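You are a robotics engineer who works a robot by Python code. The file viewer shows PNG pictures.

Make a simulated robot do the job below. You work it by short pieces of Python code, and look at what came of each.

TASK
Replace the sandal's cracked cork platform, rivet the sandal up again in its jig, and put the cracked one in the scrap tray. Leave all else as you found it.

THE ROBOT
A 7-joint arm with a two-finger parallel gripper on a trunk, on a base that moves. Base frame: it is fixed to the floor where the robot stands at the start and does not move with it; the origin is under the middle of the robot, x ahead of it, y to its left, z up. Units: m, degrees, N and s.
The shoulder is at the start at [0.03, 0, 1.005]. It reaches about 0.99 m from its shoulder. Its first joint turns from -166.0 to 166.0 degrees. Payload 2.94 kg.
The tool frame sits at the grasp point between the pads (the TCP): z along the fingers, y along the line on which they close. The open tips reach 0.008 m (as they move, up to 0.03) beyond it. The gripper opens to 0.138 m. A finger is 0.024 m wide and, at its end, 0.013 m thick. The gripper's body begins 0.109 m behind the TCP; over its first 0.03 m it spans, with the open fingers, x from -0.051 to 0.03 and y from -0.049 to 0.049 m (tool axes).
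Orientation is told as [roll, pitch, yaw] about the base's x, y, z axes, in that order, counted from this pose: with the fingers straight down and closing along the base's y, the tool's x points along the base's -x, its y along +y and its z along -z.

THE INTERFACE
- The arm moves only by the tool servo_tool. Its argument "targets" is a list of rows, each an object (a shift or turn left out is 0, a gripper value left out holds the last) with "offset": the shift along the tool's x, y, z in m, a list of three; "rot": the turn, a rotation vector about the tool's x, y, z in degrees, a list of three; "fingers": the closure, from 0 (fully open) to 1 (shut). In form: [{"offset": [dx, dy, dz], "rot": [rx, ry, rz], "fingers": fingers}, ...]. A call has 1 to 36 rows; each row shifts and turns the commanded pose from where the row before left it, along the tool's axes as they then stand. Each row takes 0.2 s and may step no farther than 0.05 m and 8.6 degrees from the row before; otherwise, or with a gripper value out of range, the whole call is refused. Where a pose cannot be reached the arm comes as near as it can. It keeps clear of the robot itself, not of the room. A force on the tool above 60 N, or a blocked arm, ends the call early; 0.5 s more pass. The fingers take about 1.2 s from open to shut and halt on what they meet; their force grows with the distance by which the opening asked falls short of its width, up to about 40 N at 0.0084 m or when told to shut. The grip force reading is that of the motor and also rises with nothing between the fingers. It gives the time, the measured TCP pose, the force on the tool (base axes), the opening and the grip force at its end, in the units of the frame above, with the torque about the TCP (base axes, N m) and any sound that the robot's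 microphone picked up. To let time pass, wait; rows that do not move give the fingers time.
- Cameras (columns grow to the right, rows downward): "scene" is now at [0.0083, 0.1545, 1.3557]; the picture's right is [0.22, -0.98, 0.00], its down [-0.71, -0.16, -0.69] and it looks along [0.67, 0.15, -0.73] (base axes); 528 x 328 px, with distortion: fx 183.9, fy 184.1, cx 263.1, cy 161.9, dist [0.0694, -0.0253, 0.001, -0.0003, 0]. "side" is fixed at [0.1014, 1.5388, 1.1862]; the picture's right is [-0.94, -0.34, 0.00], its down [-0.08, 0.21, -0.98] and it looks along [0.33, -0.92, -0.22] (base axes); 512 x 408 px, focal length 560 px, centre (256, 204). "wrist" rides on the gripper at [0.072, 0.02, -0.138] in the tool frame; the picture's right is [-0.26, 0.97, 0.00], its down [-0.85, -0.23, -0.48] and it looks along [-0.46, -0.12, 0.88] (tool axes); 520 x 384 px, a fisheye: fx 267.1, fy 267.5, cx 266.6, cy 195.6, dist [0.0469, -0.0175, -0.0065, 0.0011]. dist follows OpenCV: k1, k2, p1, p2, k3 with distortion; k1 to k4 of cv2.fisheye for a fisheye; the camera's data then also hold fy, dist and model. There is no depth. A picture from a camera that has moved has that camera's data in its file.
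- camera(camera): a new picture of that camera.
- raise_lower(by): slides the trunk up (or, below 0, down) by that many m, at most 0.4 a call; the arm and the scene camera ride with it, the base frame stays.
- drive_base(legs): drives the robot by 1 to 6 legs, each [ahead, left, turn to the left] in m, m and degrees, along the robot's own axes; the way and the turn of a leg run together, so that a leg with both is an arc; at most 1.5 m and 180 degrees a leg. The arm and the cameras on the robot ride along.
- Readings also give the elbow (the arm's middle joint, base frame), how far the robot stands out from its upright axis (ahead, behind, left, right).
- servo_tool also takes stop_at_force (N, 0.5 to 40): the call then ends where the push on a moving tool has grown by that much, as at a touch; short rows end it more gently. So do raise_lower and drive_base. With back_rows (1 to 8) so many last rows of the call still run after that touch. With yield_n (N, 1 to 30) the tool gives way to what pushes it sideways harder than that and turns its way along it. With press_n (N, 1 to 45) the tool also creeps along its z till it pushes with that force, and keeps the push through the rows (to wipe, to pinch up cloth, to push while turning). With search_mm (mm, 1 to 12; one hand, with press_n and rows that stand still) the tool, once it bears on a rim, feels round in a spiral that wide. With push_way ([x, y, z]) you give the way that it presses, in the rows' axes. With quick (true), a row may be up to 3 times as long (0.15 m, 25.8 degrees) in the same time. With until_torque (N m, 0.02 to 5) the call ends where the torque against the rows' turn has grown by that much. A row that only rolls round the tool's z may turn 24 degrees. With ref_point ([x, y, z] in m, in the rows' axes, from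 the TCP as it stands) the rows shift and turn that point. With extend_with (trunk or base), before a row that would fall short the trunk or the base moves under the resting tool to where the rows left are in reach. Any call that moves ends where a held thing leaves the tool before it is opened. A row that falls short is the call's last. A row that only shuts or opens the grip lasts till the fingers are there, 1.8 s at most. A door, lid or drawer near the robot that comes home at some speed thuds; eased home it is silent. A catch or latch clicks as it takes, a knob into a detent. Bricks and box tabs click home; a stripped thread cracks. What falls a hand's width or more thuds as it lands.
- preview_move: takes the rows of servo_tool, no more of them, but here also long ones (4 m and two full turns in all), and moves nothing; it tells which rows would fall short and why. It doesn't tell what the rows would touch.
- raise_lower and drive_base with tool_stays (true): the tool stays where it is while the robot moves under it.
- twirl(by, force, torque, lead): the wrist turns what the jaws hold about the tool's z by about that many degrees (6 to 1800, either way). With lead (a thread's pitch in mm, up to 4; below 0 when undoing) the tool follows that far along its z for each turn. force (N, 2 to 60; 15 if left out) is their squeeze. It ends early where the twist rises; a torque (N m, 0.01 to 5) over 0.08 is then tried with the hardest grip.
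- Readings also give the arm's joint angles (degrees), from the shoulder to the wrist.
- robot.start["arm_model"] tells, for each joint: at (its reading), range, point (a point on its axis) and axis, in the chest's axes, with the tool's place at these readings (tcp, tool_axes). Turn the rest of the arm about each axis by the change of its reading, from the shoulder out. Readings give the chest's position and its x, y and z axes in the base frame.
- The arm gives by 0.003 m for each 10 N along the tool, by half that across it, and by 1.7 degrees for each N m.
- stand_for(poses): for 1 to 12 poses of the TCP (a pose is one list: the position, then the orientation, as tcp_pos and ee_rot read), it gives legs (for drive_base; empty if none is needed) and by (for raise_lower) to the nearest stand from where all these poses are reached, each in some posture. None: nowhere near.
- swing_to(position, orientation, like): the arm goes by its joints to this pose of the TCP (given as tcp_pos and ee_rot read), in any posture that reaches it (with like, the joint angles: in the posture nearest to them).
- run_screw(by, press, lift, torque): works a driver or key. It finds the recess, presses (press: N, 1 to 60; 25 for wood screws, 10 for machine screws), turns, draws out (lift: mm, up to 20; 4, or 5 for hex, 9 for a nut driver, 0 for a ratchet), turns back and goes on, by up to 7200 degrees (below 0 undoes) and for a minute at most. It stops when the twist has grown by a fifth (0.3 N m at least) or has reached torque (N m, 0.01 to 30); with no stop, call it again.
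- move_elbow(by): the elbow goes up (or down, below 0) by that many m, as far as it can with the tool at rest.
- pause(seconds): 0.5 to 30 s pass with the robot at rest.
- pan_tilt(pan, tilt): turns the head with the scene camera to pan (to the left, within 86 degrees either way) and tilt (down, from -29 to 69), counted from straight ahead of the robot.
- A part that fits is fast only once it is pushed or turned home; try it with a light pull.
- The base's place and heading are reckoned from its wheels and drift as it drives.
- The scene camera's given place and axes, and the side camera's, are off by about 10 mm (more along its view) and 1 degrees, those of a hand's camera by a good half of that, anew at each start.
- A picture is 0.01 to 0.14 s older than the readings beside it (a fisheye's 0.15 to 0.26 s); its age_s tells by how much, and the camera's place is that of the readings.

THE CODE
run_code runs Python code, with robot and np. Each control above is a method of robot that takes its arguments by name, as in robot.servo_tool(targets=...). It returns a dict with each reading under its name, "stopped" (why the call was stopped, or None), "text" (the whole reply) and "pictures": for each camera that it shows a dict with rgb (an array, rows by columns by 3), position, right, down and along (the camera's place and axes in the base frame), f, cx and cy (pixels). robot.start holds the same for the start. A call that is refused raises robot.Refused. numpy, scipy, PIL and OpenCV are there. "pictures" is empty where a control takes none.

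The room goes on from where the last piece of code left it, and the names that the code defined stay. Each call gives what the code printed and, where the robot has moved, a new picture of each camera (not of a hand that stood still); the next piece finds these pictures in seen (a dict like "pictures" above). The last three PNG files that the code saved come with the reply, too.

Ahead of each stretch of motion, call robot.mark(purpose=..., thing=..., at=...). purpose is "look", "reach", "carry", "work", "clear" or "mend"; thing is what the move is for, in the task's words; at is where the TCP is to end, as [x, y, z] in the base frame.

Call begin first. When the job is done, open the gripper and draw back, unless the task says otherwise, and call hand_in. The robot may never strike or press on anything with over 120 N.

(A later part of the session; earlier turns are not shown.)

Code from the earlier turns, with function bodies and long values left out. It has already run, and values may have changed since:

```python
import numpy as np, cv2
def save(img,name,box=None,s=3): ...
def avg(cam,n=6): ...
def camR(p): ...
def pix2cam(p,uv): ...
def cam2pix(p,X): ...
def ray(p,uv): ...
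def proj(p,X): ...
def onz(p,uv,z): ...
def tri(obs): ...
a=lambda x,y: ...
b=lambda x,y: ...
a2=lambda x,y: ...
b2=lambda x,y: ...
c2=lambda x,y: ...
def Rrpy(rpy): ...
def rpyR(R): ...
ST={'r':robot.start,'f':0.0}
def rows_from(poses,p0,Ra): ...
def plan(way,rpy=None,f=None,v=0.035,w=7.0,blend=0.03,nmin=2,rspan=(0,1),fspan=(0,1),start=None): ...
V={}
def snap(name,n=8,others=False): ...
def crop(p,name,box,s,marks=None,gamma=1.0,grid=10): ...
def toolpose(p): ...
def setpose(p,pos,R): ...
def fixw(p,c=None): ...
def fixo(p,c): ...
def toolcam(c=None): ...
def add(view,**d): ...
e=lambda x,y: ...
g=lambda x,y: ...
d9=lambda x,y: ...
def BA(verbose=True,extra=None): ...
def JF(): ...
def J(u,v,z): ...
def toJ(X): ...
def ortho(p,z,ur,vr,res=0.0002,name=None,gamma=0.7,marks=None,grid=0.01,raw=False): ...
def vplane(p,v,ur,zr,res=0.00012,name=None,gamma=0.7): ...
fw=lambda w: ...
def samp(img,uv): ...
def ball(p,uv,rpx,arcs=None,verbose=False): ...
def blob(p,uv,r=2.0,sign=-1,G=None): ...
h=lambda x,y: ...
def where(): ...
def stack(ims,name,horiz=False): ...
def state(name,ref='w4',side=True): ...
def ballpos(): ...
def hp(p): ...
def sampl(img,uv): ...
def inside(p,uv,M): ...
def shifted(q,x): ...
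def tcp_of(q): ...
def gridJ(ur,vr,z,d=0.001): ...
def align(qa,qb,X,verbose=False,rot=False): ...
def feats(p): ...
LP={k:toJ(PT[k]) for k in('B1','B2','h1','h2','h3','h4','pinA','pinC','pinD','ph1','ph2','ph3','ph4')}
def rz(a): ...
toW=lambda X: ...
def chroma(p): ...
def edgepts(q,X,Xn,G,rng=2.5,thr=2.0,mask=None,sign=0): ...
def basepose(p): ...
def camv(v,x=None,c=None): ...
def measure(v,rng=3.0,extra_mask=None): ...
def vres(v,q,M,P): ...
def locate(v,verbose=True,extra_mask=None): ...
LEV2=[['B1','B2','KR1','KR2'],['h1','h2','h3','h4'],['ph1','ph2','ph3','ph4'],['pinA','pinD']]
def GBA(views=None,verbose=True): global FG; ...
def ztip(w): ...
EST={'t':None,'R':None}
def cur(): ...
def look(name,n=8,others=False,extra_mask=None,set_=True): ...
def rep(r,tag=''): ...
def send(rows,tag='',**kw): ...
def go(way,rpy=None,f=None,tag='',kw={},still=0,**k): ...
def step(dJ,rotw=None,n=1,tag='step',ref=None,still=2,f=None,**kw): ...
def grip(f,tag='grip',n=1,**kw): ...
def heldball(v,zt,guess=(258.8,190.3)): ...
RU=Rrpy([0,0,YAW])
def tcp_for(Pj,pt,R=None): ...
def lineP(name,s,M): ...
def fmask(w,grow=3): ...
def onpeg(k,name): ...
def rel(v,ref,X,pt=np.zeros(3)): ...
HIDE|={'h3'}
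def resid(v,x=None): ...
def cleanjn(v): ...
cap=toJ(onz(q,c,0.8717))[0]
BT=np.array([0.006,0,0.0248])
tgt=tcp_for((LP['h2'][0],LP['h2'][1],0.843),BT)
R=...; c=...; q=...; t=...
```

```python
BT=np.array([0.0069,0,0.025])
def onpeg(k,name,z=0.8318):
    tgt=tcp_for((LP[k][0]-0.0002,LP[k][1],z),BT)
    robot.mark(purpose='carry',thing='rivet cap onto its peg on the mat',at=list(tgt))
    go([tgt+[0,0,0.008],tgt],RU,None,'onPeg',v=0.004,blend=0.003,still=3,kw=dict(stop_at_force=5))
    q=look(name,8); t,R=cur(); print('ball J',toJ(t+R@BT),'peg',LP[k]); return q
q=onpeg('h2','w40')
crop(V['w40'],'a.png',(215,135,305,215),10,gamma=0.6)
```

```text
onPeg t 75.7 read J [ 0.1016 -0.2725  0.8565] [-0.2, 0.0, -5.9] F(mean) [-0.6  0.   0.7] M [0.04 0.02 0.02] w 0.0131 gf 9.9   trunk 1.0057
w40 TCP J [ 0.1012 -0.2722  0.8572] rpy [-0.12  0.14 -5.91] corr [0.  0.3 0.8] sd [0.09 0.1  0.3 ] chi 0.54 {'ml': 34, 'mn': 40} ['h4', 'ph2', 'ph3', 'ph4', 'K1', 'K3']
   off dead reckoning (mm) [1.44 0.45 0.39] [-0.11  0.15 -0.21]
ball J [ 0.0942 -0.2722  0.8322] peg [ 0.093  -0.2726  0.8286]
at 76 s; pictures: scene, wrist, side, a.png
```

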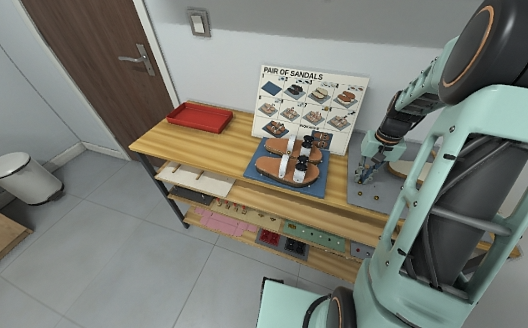

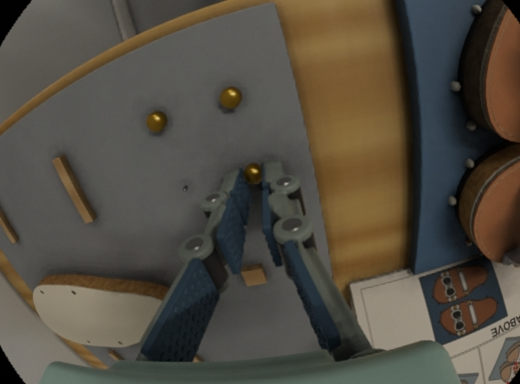

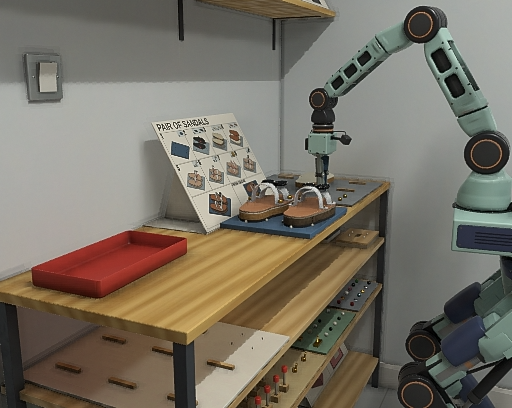

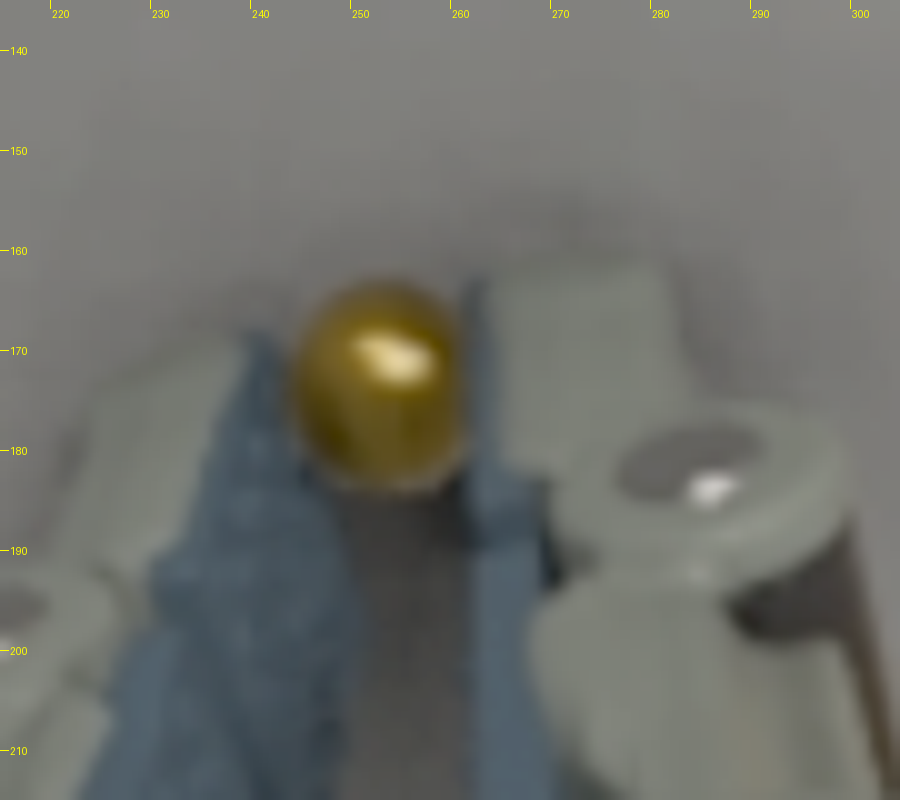

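```python
robot.mark(purpose='clear',thing='rivet cap on its peg',at=list(J(0.101,-0.272,0.885)))
grip(fw(0.021),'open'); HIDE|={'h2'}
t,R=cur(); tgt=J(0.098,-0.0595,0.926)
robot.mark(purpose='reach',thing='rivet (wide strap, far side)',at=list(J(0.096,-0.0595,0.896)))
go([t+[0,0,0.07],J(0.099,-0.17,0.965),tgt+[0,0,0.04],tgt],RU,None,'toR4',v=0.04,blend=0.03,still=3)
q=look('w41',12)
c,r=ball(q,proj(q,toW(LP['h2']+[0,0,0.0025]))[0],5,verbose=True); print('parked',toJ(onz(q,c,0.831)))
crop(V['w41'],'a.png',(205,120,305,215),12,gamma=0.6,marks=proj(q,J(0.0903,-0.0595,0.8717)))
```

```text
open t 76.3 read J [ 0.1016 -0.2728  0.8569] [-0.2, 0.0, -5.9] F(mean) [-0.6  0.   0.9] M [ 0.   -0.03  0.02] w 0.0204 gf 0.0   trunk 1.0057
toR4 t 79.0 read J [ 0.0965 -0.0597  0.9256] [-0.1, -0.3, -5.5] F(mean) [ 0.1 -0.3 -0.1] M [-0.02 -0.01 -0.01] w 0.0204 gf 0.0   trunk 1.0057
w41 TCP J [ 0.0958 -0.0587  0.9257] rpy [-0.12 -0.24 -5.48] corr [0.2 0.7 0.8] sd [0.12 0.13 0.12] chi 0.4 {'jl': 35, 'jr': 21, 'jn': 24, 'mn': 23} ['B1', 'h4', 'pinA', 'pinD', 'ph1', 'ph2', 'ph3', 'ph4', 'K1', 'K3']
   off dead reckoning (mm) [-2.2   0.78 -0.25] [-0.14 -0.22  0.22]
ball [ 82.4074 197.5293] 5.284761921045524 60 0.14394469496380013
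parked [[ 0.0942 -0.2724  0.831 ]]
at 79 s; pictures: scene, wrist, side, a.png
```

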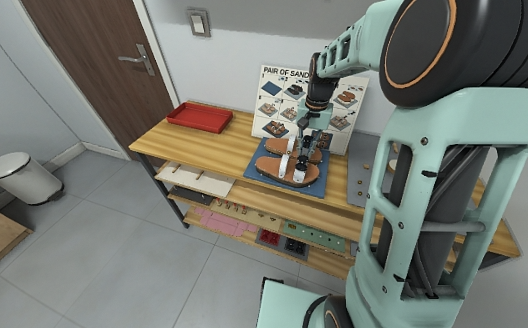

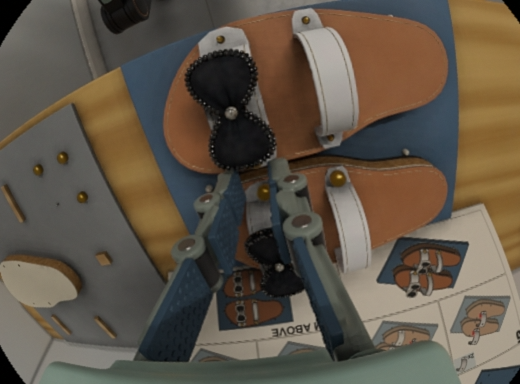

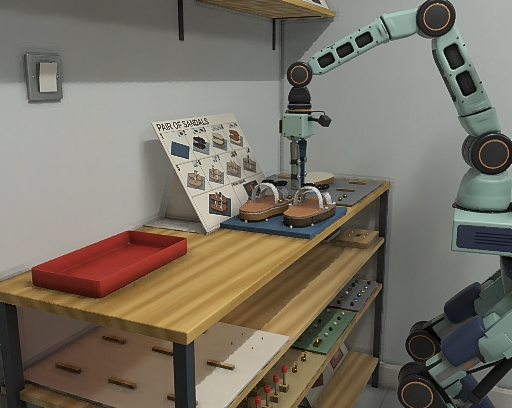

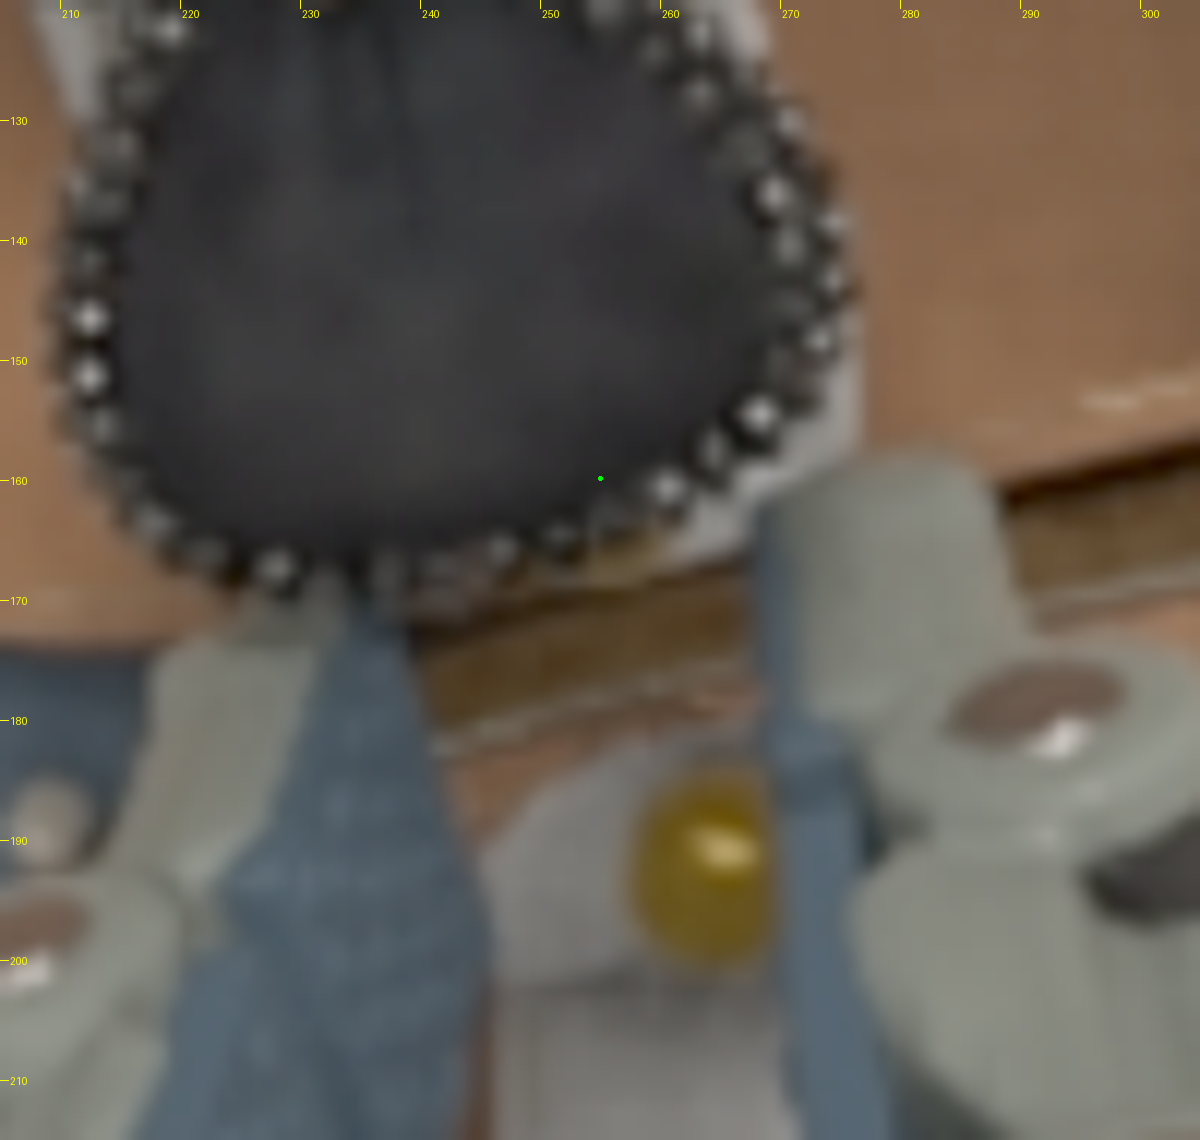

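```python
LP['K2']=np.array([0.0942,-0.2724,0.831]); LEV2[-1].append('K2')
cap=np.array([0.0906,-0.0594,0.8715])
tgt=J(cap[0]+0.0055,cap[1],0.8956)
go([tgt+[0,0,0.015],tgt],RU,fw(0.0175),'down',v=0.008,blend=0.005,still=1,kw=dict(stop_at_force=6))
grip(1.0); q=look('w42',6,others=True); t,R=cur(); BT=R.T@(J(*cap)-t); print(BT)
crop(V['w42'],'a.png',(205,135,305,225),10,gamma=0.55,marks=proj(q,J(*cap)))
```

```text
down t 80.8 read J [ 0.0962 -0.0615  0.8963] [-0.1, -0.3, -5.5] F [-2.1 -1.5  4.4] M [-0.04  0.11  0.01] w 0.0185 gf 0.1   trunk 1.0058
grip t 81.6 read J [ 0.0965 -0.0602  0.8963] [0.1, -0.2, -5.5] F(mean) [-0.3 -1.   4.3] M [-0.01  0.05  0.02] w 0.0133 gf 36.6   trunk 1.0057
w42 TCP J [ 0.0965 -0.0598  0.8957] rpy [ 0.26 -0.16 -5.8 ] corr [ 0.4  0.1 -0.4] sd [0.12 0.12 0.1 ] chi 0.61 {'jl': 34, 'jr': 21, 'jn': 19, 'mn': 15} ['B1', 'h4', 'pinA', 'pinD', 'ph1', 'ph3', 'ph4', 'K1', 'K3', 'K2']
   off dead reckoning (mm) [ 0.42 -0.44  0.06] [ 0.25 -0.18 -0.1 ]
[0.006  0.0003 0.0241]
at 82 s; pictures: scene, wrist, side, a.png
```

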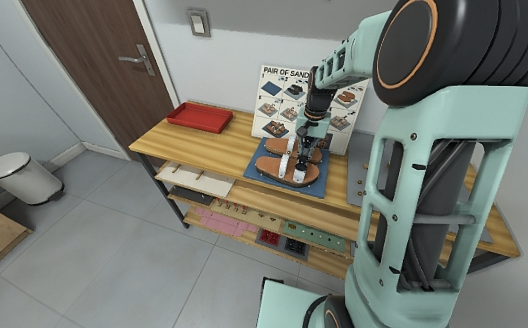

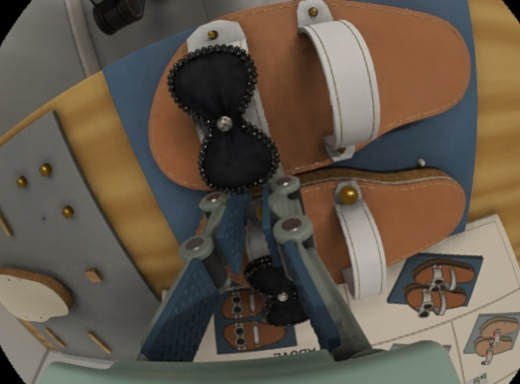

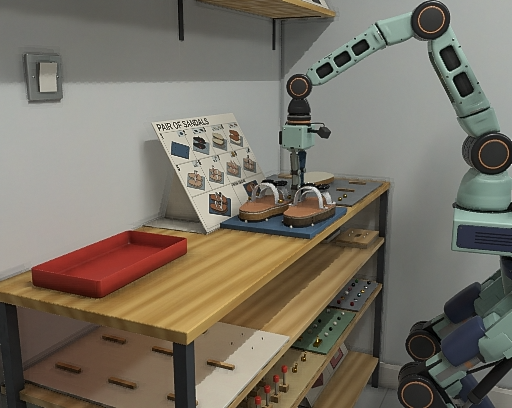

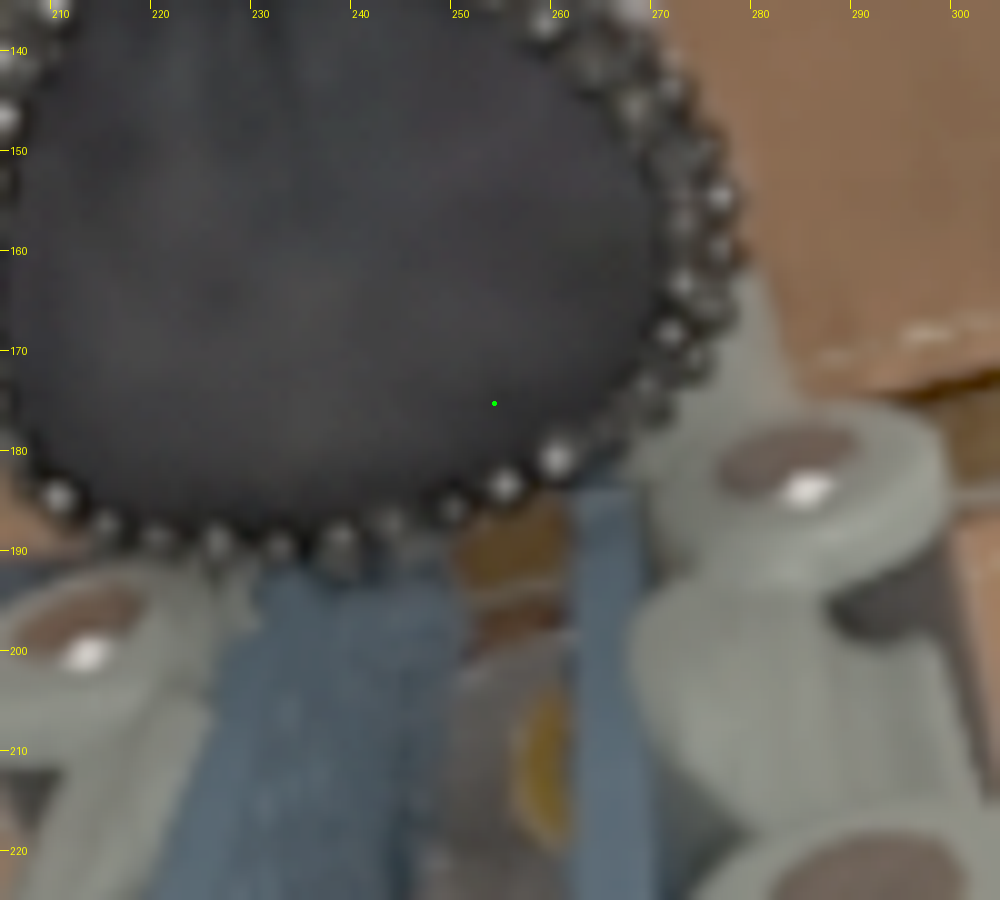

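```python
BT[1]=0
robot.mark(purpose='work',thing='rivet cap (wide strap, far side): lever off',at=list(t+JF()@[0.006,0,-0.002]))
r=step([0.0,-0.0006,0.001],rotw=[0,15,0],n=6,ref=BT,tag='lean15',still=3)
q=look('w43',6,others=True); t,R=cur(); print('ball',toJ(t+R@BT))
crop(V['w43'],'a.png',(205,135,305,225),10,gamma=0.55)
crop(V['w43']['D'],'b.png',(262,170,342,235),14,gamma=0.55)
```

```text
lean15 t 83.5 read J [ 0.1028 -0.0598  0.896 ] [0.1, 14.8, -5.6] F(mean) [2.4 0.7 2.7] M [ 0.05 -0.07 -0.01] w 0.0133 gf 36.7  ['heard: pop'] trunk 1.0047
w43 TCP J [ 0.1025 -0.0601  0.8948] rpy [ 0.07 14.84 -5.6 ] corr [ 0.2 -0.  -0.8] sd [0.1  0.11 0.11] chi 0.35 {'jl': 35, 'jr': 21, 'jn': 25, 'mn': 24} ['B1', 'h4', 'pinD', 'ph1', 'ph3', 'ph4', 'K1', 'K3', 'K2']
   off dead reckoning (mm) [-0.07  0.32  0.53] [-0.16  0.01  0.24]
ball [ 0.0905 -0.0601  0.873 ]
at 84 s; pictures: scene, wrist, side, a.png, b.png
```

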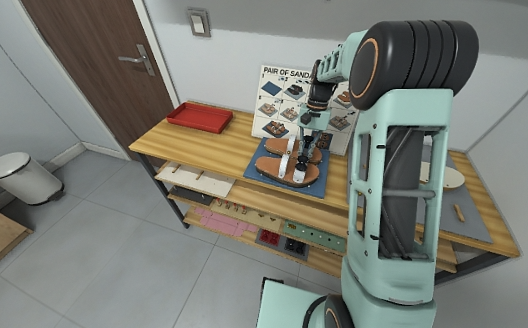

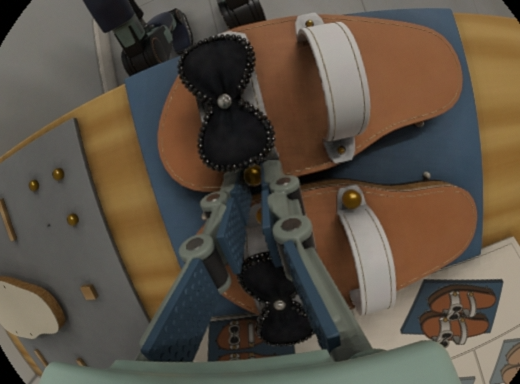

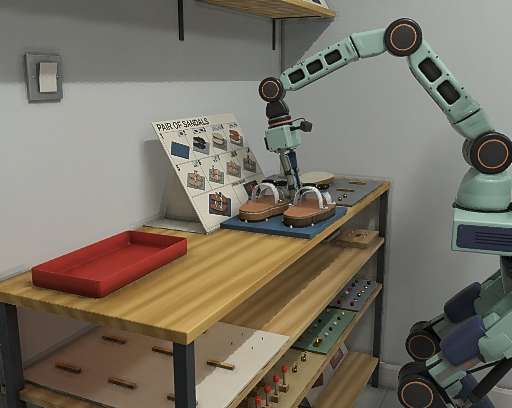

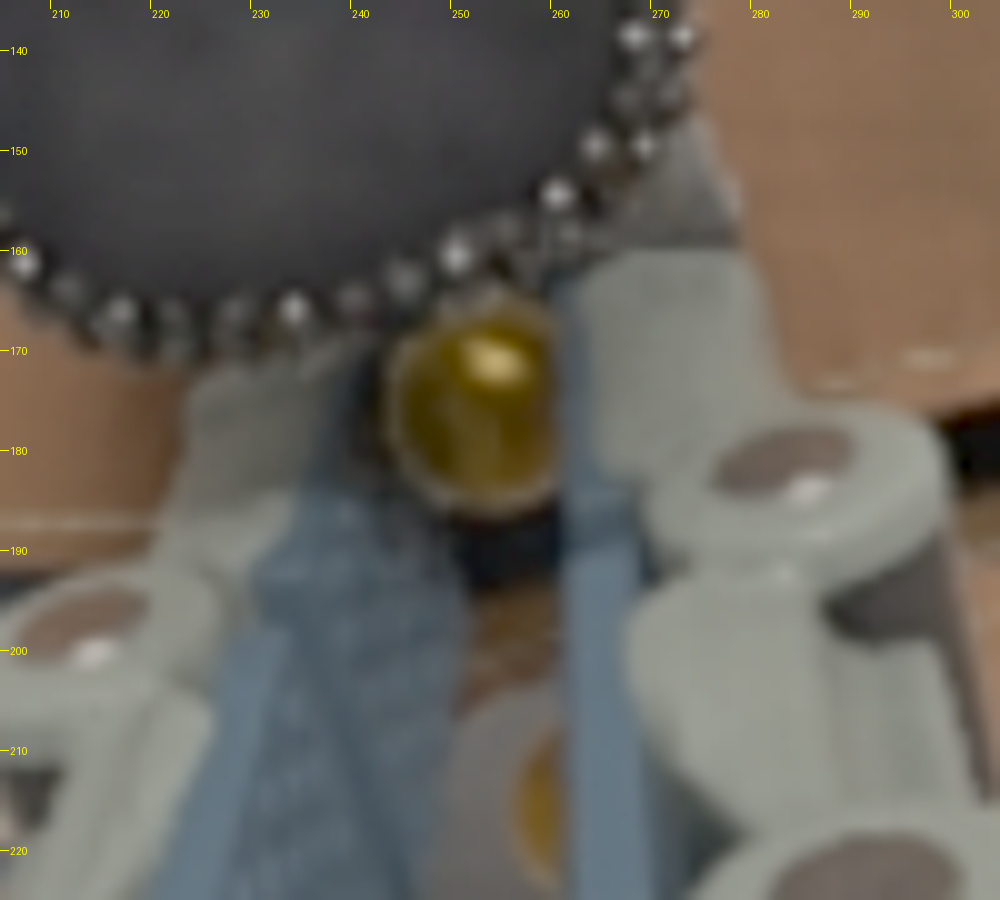

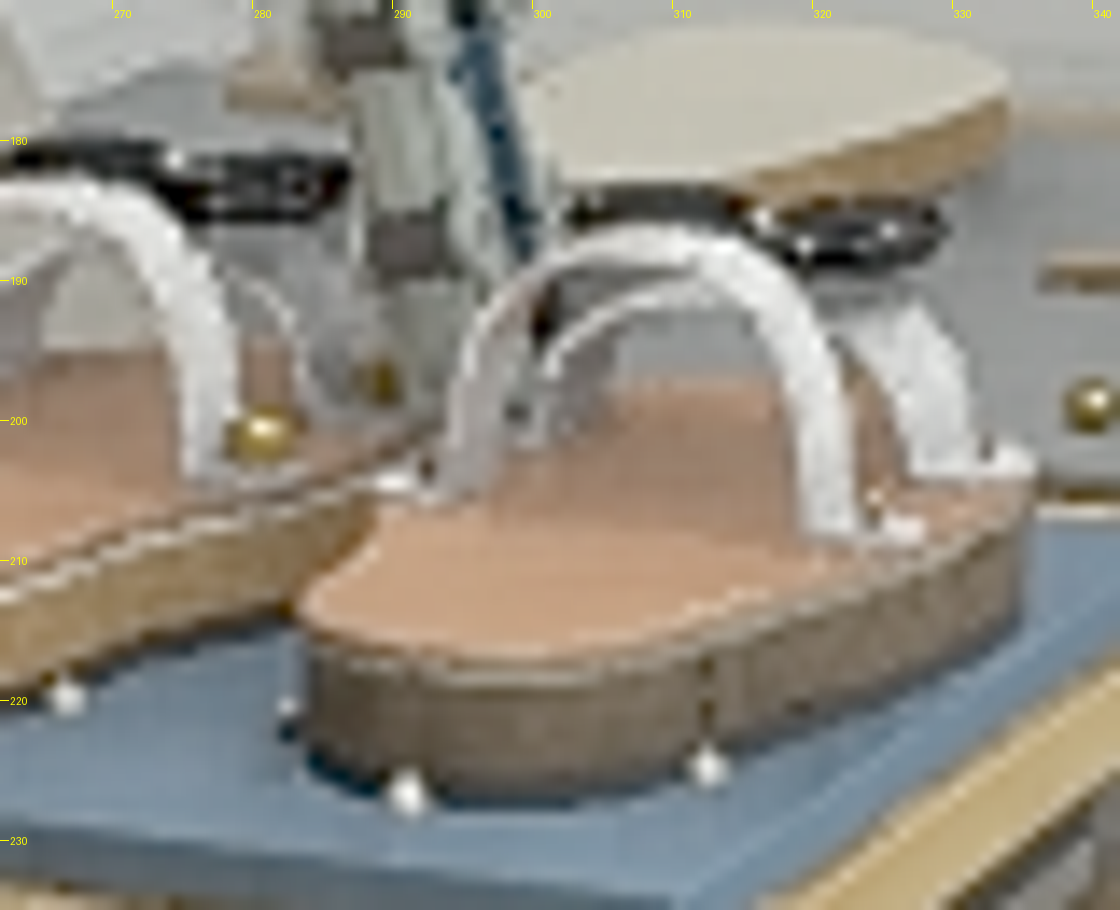

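```python
t,R=cur()
send([{'offset':list(R.T@JF()@[0.0011,0.0003,0.0008]),'fingers':fw(0.016)},{'fingers':fw(0.019)}],'open')
EST['t']=t.copy()
step([0.0004,0.0002,-0.0008],rotw=[0,-14.9,0],n=4,ref=BT,tag='upright',still=2)
q=look('w44',8); t,R=cur(); print(R.T@(J(0.0905,-0.0600,0.8715)-t))
```

```text
open t 84.2 read J [ 0.1029 -0.0599  0.8961] [0.1, 14.8, -5.6] F [ 0.2 -0.3  3.2] M [ 0.03  0.02 -0.01] w 0.0189 gf 0.0   trunk 1.0047
upright t 85.5 read J [ 0.0971 -0.06    0.8968] [0.1, -0.1, -5.7] F(mean) [0.  0.2 1. ] M [-0.03 -0.01 -0.03] w 0.0193 gf 0.1   trunk 1.0046
w44 TCP J [ 0.0975 -0.06    0.8964] rpy [ 0.03 -0.09 -5.68] corr [0.6 0.5 0.4] sd [0.12 0.12 0.1 ] chi 0.56 {'jl': 34, 'jr': 21, 'jn': 20, 'mn': 15} ['B1', 'h4', 'pinA', 'pinD', 'ph1', 'ph3', 'ph4', 'K1', 'K3', 'K2']
   off dead reckoning (mm) [ 0.57 -0.05  0.01] [-0.02 -0.03 -0.08]
[ 0.007  -0.      0.0249]
at 86 s; pictures: scene, wrist, side
```

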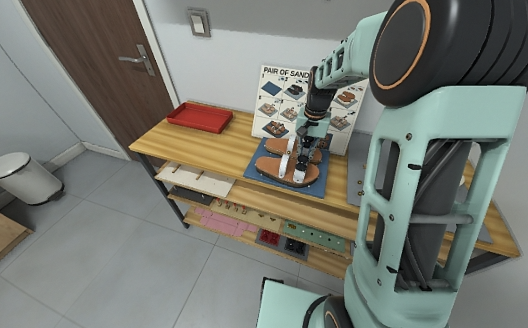

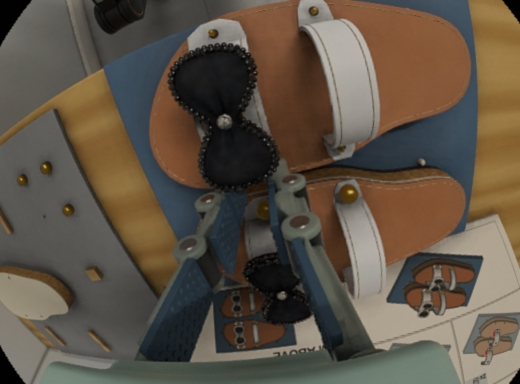

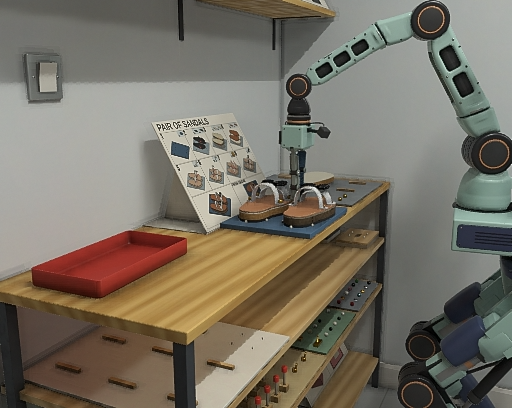

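```python
send([{'offset':[0.0006,0.0,-0.0002],'fingers':fw(0.016)},{'fingers':fw(0.0100)}],'grip')
BT=np.array([0.0064,0,0.025]); t,R=cur()
tgt=tcp_for((LP['h4'][0],LP['h4'][1],0.843),BT)
robot.mark(purpose='carry',thing='rivet cap to its peg on the mat',at=list(tgt-[0,0,0.012]))
step([0,0,0.006],n=2,tag='lift',still=0)
if ST['F'][2]>-1.6 and 0.012<ST['r']['grip_width']<0.014:
    go([t+[0,0,0.075]+JF()@[0.004,0,0],J(0.099,-0.19,0.96),tgt+[0,0,0.07],tgt],RU,None,'toPeg',v=0.04,blend=0.02,still=3)
    q=look('w45',10); t,R=cur()
    c,r=ball(q,(254,174.5),10,arcs=[(70,300)],verbose=True); tc=toolcam(); d=ray(tc,c)[0]; X=tc['position']+d*(0.025-tc['position'][2])/d[2]; print(X)
    print('ball J',toJ(t+R@BT),'peg',LP['h4'])
    crop(V['w45'],'a.png',(215,135,305,215),10,gamma=0.6,marks=np.r_[proj(q,toW([LP['h4']+[0,0,dz] for dz in(-.0025,0,.0025)])),[c]])
```

```text
grip t 86.3 read J [ 0.0972 -0.0599  0.8968] [0.1, 0.0, -5.7] F [-0.5  0.3  0.1] M [-0.    0.01  0.  ] w 0.0132 gf 10.4   trunk 1.0047
lift t 87.1 read J [ 0.0979 -0.0608  0.9022] [0.1, 0.0, -5.7] F [ 0.3 -0.7 -0.1] M [-0.01 -0.02 -0.01] w 0.0132 gf 9.6   trunk 1.0047
toPeg t 90.2 read J [ 0.0984 -0.3197  0.8672] [0.1, 0.0, -5.7] F(mean) [-0.1  0.1 -0. ] M [-0.02  0.02  0.  ] w 0.0132 gf 10.4   trunk 1.0047
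w45 TCP J [ 0.0983 -0.3207  0.8668] rpy [ 0.17  0.09 -5.65] corr [-0.3 -0.8 -0.6] sd [0.08 0.13 0.24] chi 0.54 {'ml': 42, 'mn': 47} ['ph2', 'ph4', 'K1', 'K3', 'K2']
   off dead reckoning (mm) [-1.1   1.64 -1.25] [0.18 0.07 0.05]
ball [253.412  172.2797] 9.723465611337646 38 0.1484561084404339
[0.0079 0.0001 0.025 ]
ball J [ 0.0919 -0.3207  0.8418] peg [ 0.093  -0.3224  0.8286]
at 90 s; pictures: scene, wrist, side, a.png
```

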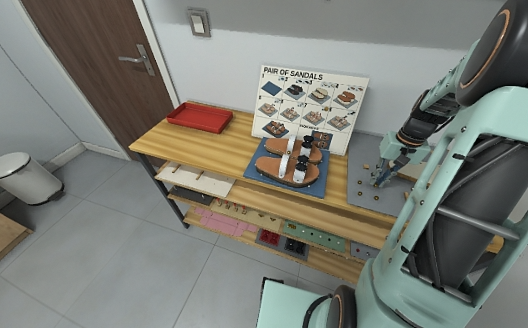

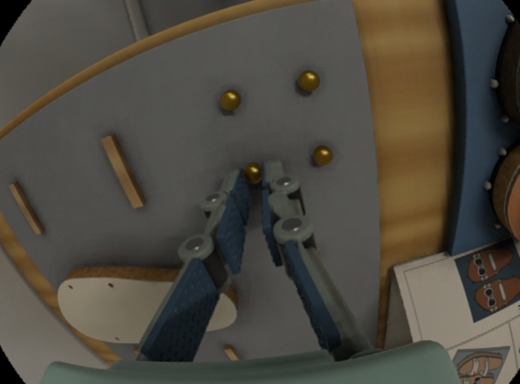

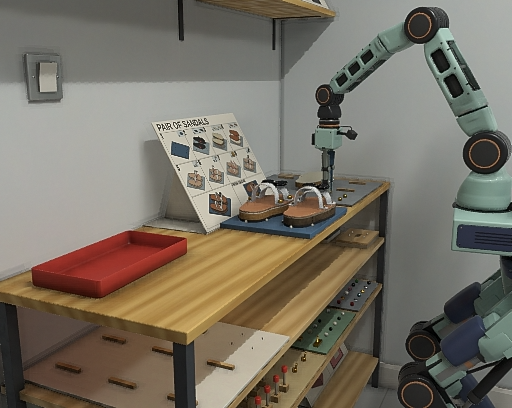

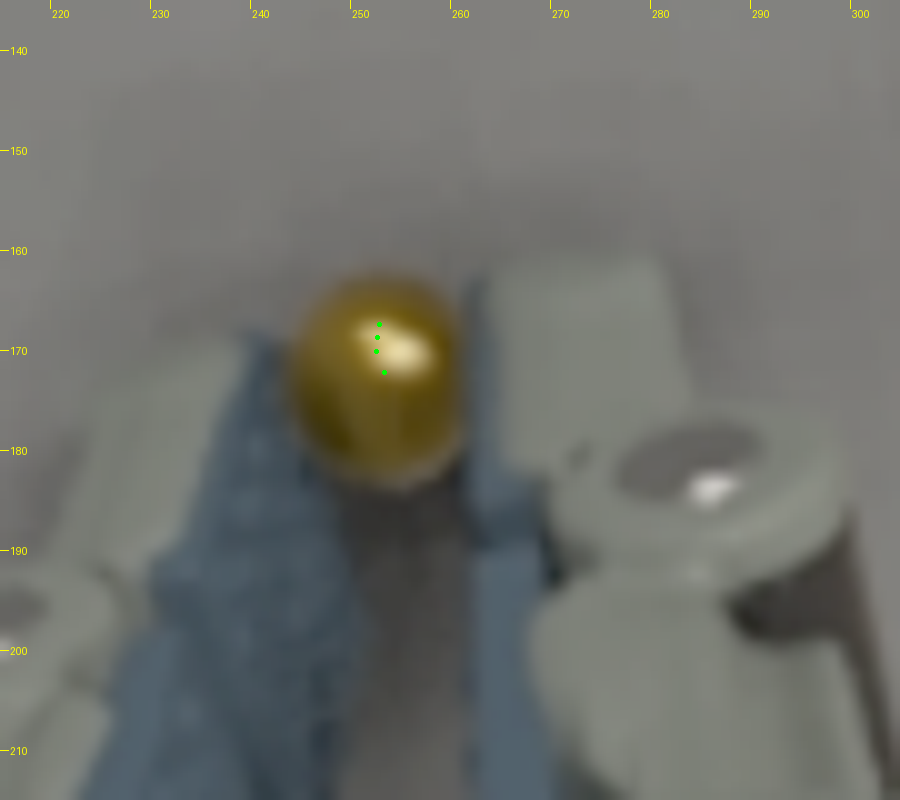

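```python
BT=np.array([0.0067,0,0.025])
q=onpeg('h4','w46'); t,R=cur(); print(toJ(t+R@np.array([0.0074,0,0.025])))
crop(V['w46'],'a.png',(215,135,305,215),10,gamma=0.6)
```

```text
onPeg t 91.8 read J [ 0.0999 -0.3235  0.8577] [0.2, -0.1, -5.7] F(mean) [1.1 1.8 0.6] M [ 0.05 -0.07 -0.04] w 0.0132 gf 9.7   trunk 1.0047
w46 TCP J [ 0.1004 -0.3238  0.8581] rpy [ 0.3  -0.07 -5.65] corr [-0.3 -0.8  0.3] sd [0.08 0.13 0.23] chi 0.52 {'ml': 41, 'mn': 41} ['ph2', 'ph4', 'K1', 'K3', 'K2']
   off dead reckoning (mm) [ 0.94 -1.41  1.29] [ 0.29 -0.1   0.05]
ball J [ 0.0938 -0.3237  0.8331] peg [ 0.093  -0.3224  0.8286]
[ 0.0931 -0.3237  0.8331]
at 92 s; pictures: scene, wrist, side, a.png
```

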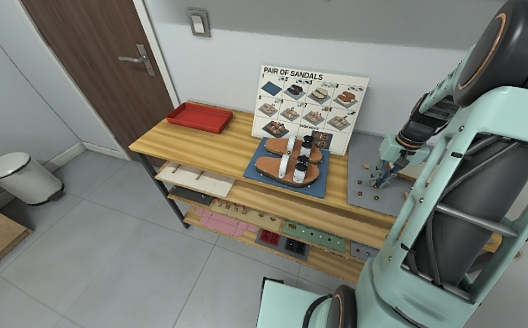

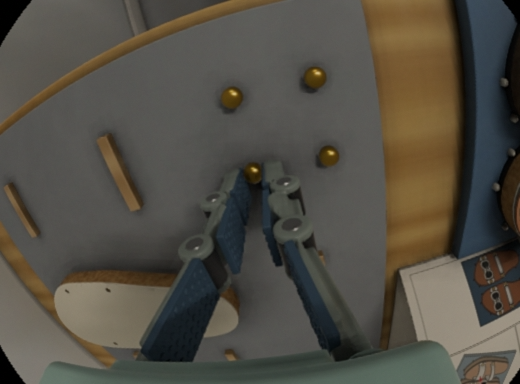

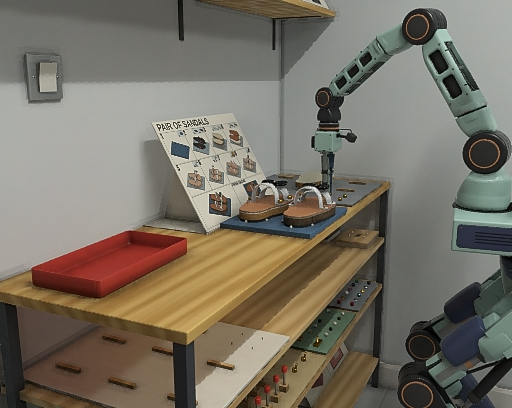

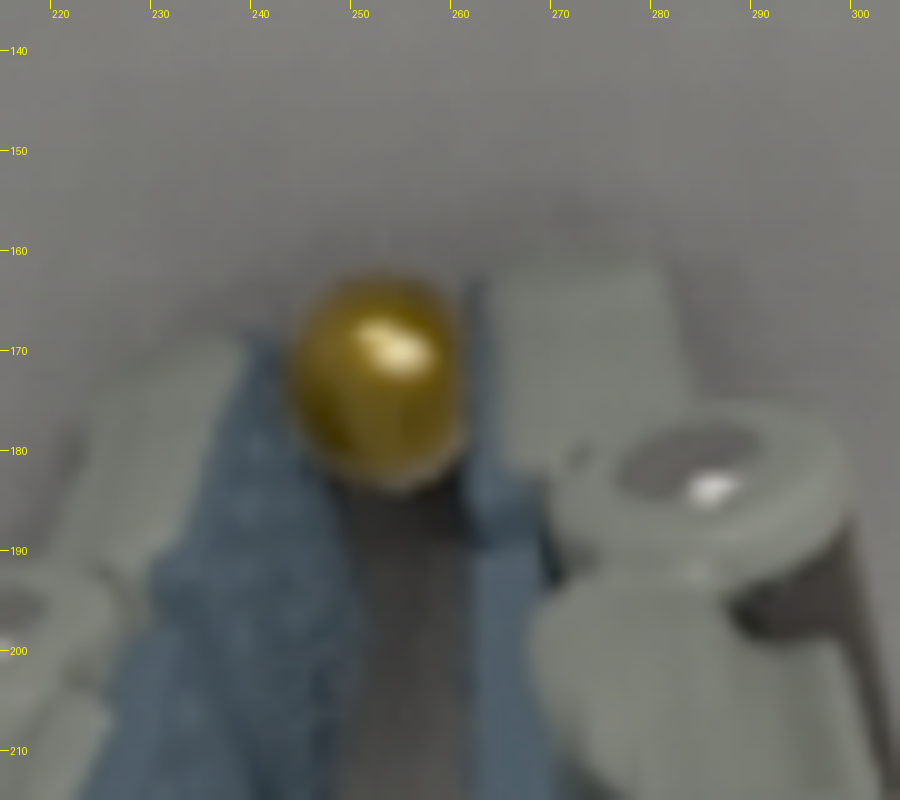

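```python
robot.mark(purpose='clear',thing='rivet cap on its peg',at=list(J(0.101,-0.323,0.885)))
t,R=cur()
send([{'offset':list(R.T@JF()@[0.0003,0.0008,-0.001])},{'fingers':fw(0.021)}],'open'); HIDE|={'h4'}
t,R=cur(); tgt=J(0.0448,0.0,0.962)
robot.mark(purpose='reach',thing='narrow strap',at=list(J(0.0448,0.0,0.932)))
go([t+[0,0,0.08],J(0.07,-0.18,0.975),tgt+[0,0,0.018],tgt],RU,fw(0.036),'toStrap',v=0.04,blend=0.035,still=3,fspan=(0.25,0.9))
q=look('w47',12)
c,r=ball(q,proj(q,toW(LP['h4']+[0,0,0.0025]))[0],4.2,verbose=True); LP['K4']=toJ(onz(q,c,0.831))[0]; print('parked',LP['K4']); LEV2[-1].append('K4')
ortho(q,0.914,(-0.02,0.11),(-0.10,0.04),0.00012,'a.png')
ortho(camv('w41'),0.83,(-0.03,0.42),(-0.65,-0.13),0.0004,'b.png',grid=0.05)
```

```text
open t 92.5 read J [ 0.0989 -0.3242  0.8569] [0.2, 0.4, -5.7] F [-0.2 -0.3  3.3] M [-0.   -0.07  0.02] w 0.0201 gf 0.0   trunk 1.0047
toStrap t 95.8 read J [ 0.0453 -0.0005  0.957 ] [-0.5, 0.1, -6.0] F(mean) [ 0.4 -0.3 -0.2] M [ 0.03 -0.01  0.02] w 0.0355 gf 0.6   trunk 1.0047
w47 TCP J [0.0459 0.0001 0.9578] rpy [-0.63  0.13 -5.96] corr [0.5 0.4 0.8] sd [0.16 0.19 0.19] chi 0.29 {'jl': 35, 'jr': 21, 'jnb': 48} ['pinA', 'pinD', 'ph1', 'ph2', 'ph3', 'ph4', 'K1', 'K3', 'K2']
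   off dead reckoning (mm) [ 1.2   0.06 -4.19] [-0.61  0.19 -0.26]
ball [ 65.4871 230.6387] 3.8525322659366283 60 0.09231534681203124
parked [ 0.0931 -0.3236  0.831 ]
at 96 s; pictures: scene, wrist, side, a.png, b.png
```

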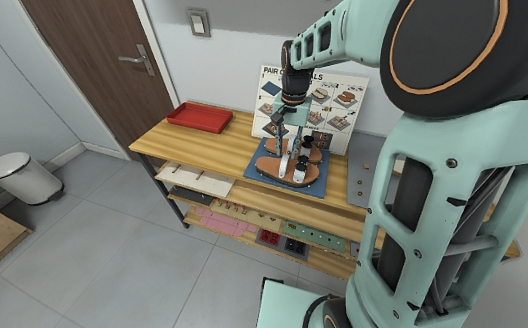

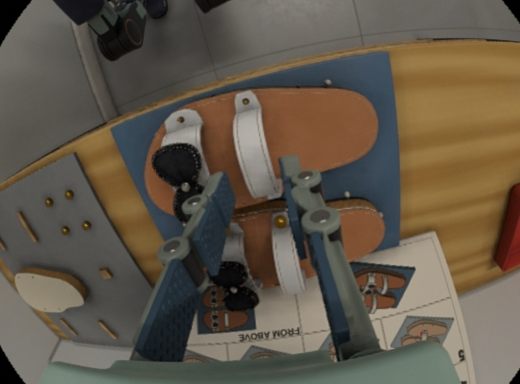

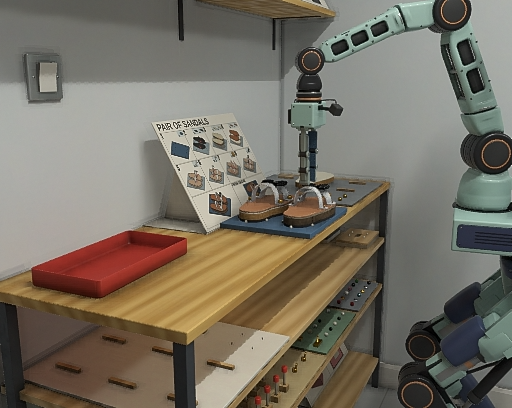

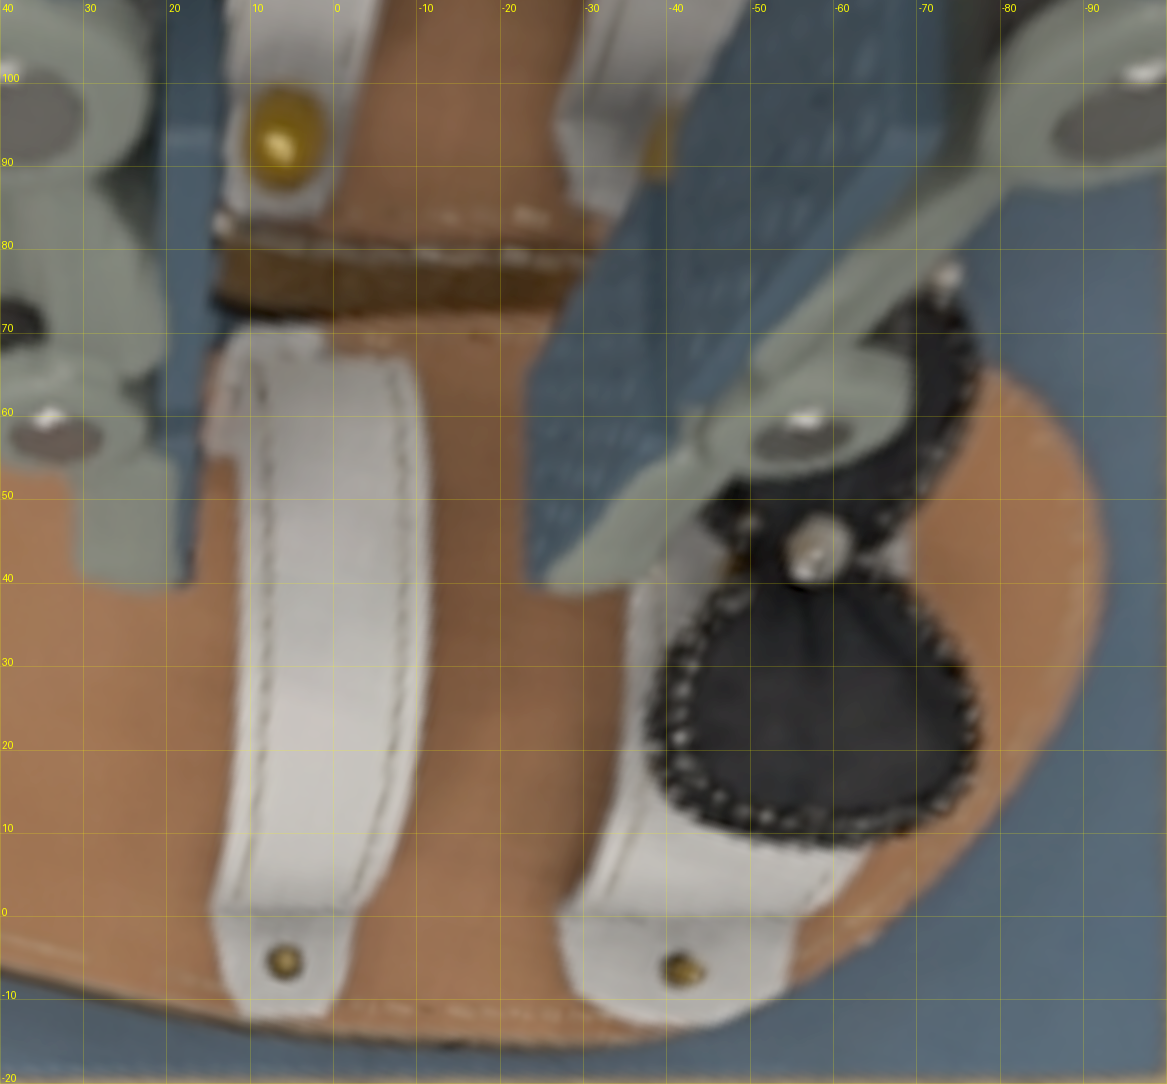

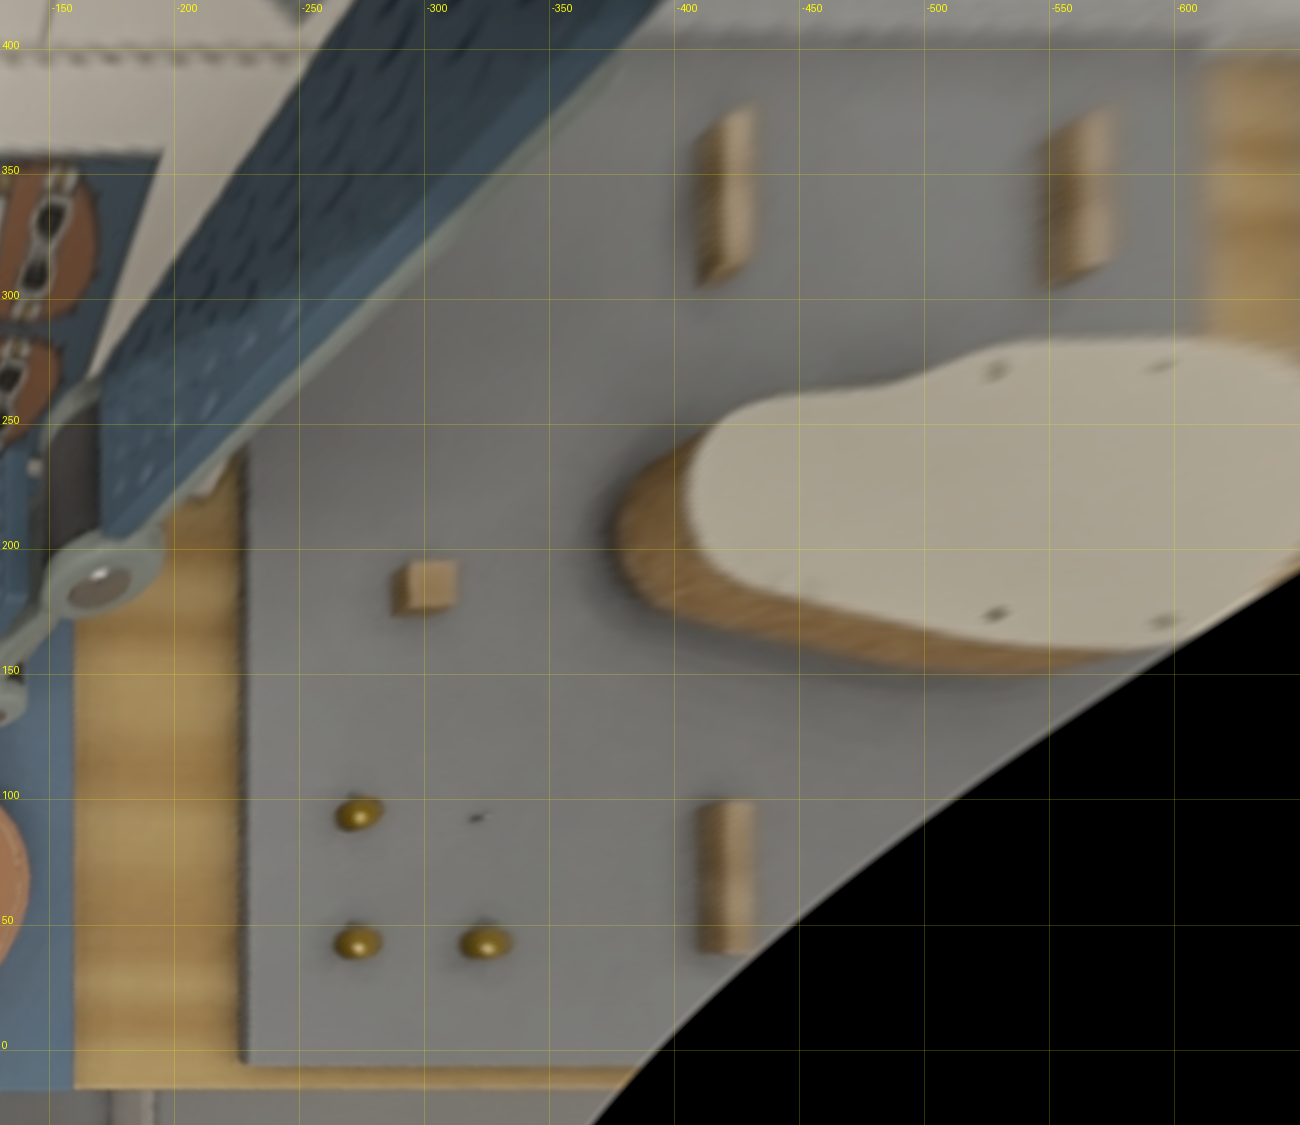

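```python
tgt=J(0.0448,0.0,0.9345)
go([tgt],RU,None,'down',v=0.01,still=1)
grip(fw(0.0180)); q=look('w48',8)
robot.mark(purpose='work',thing='narrow strap: lift off its posts',at=list(tgt+[0,0,0.012]))
step([0,0,0.012],n=4,tag='lift',still=2); q=look('w49',10,others=True)
stack([crop(V['w48'],None,(195,70,325,240),6,gamma=0.7),crop(V['w49'],None,(195,70,325,240),6,gamma=0.7)],'a.png',True)
crop(V['w49']['D'],'b.png',(272,165,352,235),14,gamma=0.7)
```

```text
down t 97.0 read J [0.0445 0.0004 0.9343] [-0.1, 0.3, -5.5] F [0.1 0.9 0.2] M [-0.01  0.01  0.01] w 0.0355 gf 0.0   trunk 1.0047
grip t 97.8 read J [0.0445 0.0003 0.9343] [0.4, 0.3, -5.5] F(mean) [-0.  -0.   0.1] M [0.02 0.01 0.01] w 0.0221 gf 15.3   trunk 1.0047
w48 TCP J [0.045  0.0007 0.9346] rpy [ 0.35  0.41 -5.47] corr [ 0.5 -0.1  0.2] sd [0.14 0.16 0.16] chi 0.24 {'jl': 35, 'jr': 21, 'jnb': 48} ['pinA', 'pinD', 'ph1', 'ph2', 'ph3', 'ph4', 'K1', 'K3', 'K2', 'K4']
   off dead reckoning (mm) [0.22 0.65 0.05] [0.38 0.37 0.23]
lift t 99.1 read J [0.0447 0.0002 0.9499] [0.4, 0.3, -5.5] F(mean) [-0.  -0.1  0.3] M [ 0.01 -0.02  0.02] w 0.0221 gf 14.4   trunk 1.0047
w49 TCP J [0.0448 0.0005 0.9482] rpy [ 0.39  0.32 -5.47] corr [ 0.2 -0.1 -0. ] sd [0.14 0.17 0.17] chi 0.23 {'jl': 35, 'jr': 21, 'jnb': 48} ['pinA', 'pinD', 'ph1', 'ph2', 'ph3', 'ph4', 'K1', 'K3', 'K2', 'K4']
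   off dead reckoning (mm) [-0.17 -0.1   1.67] [ 0.03 -0.09 -0.  ]
at 99 s; pictures: scene, wrist, side, a.png, b.png
```

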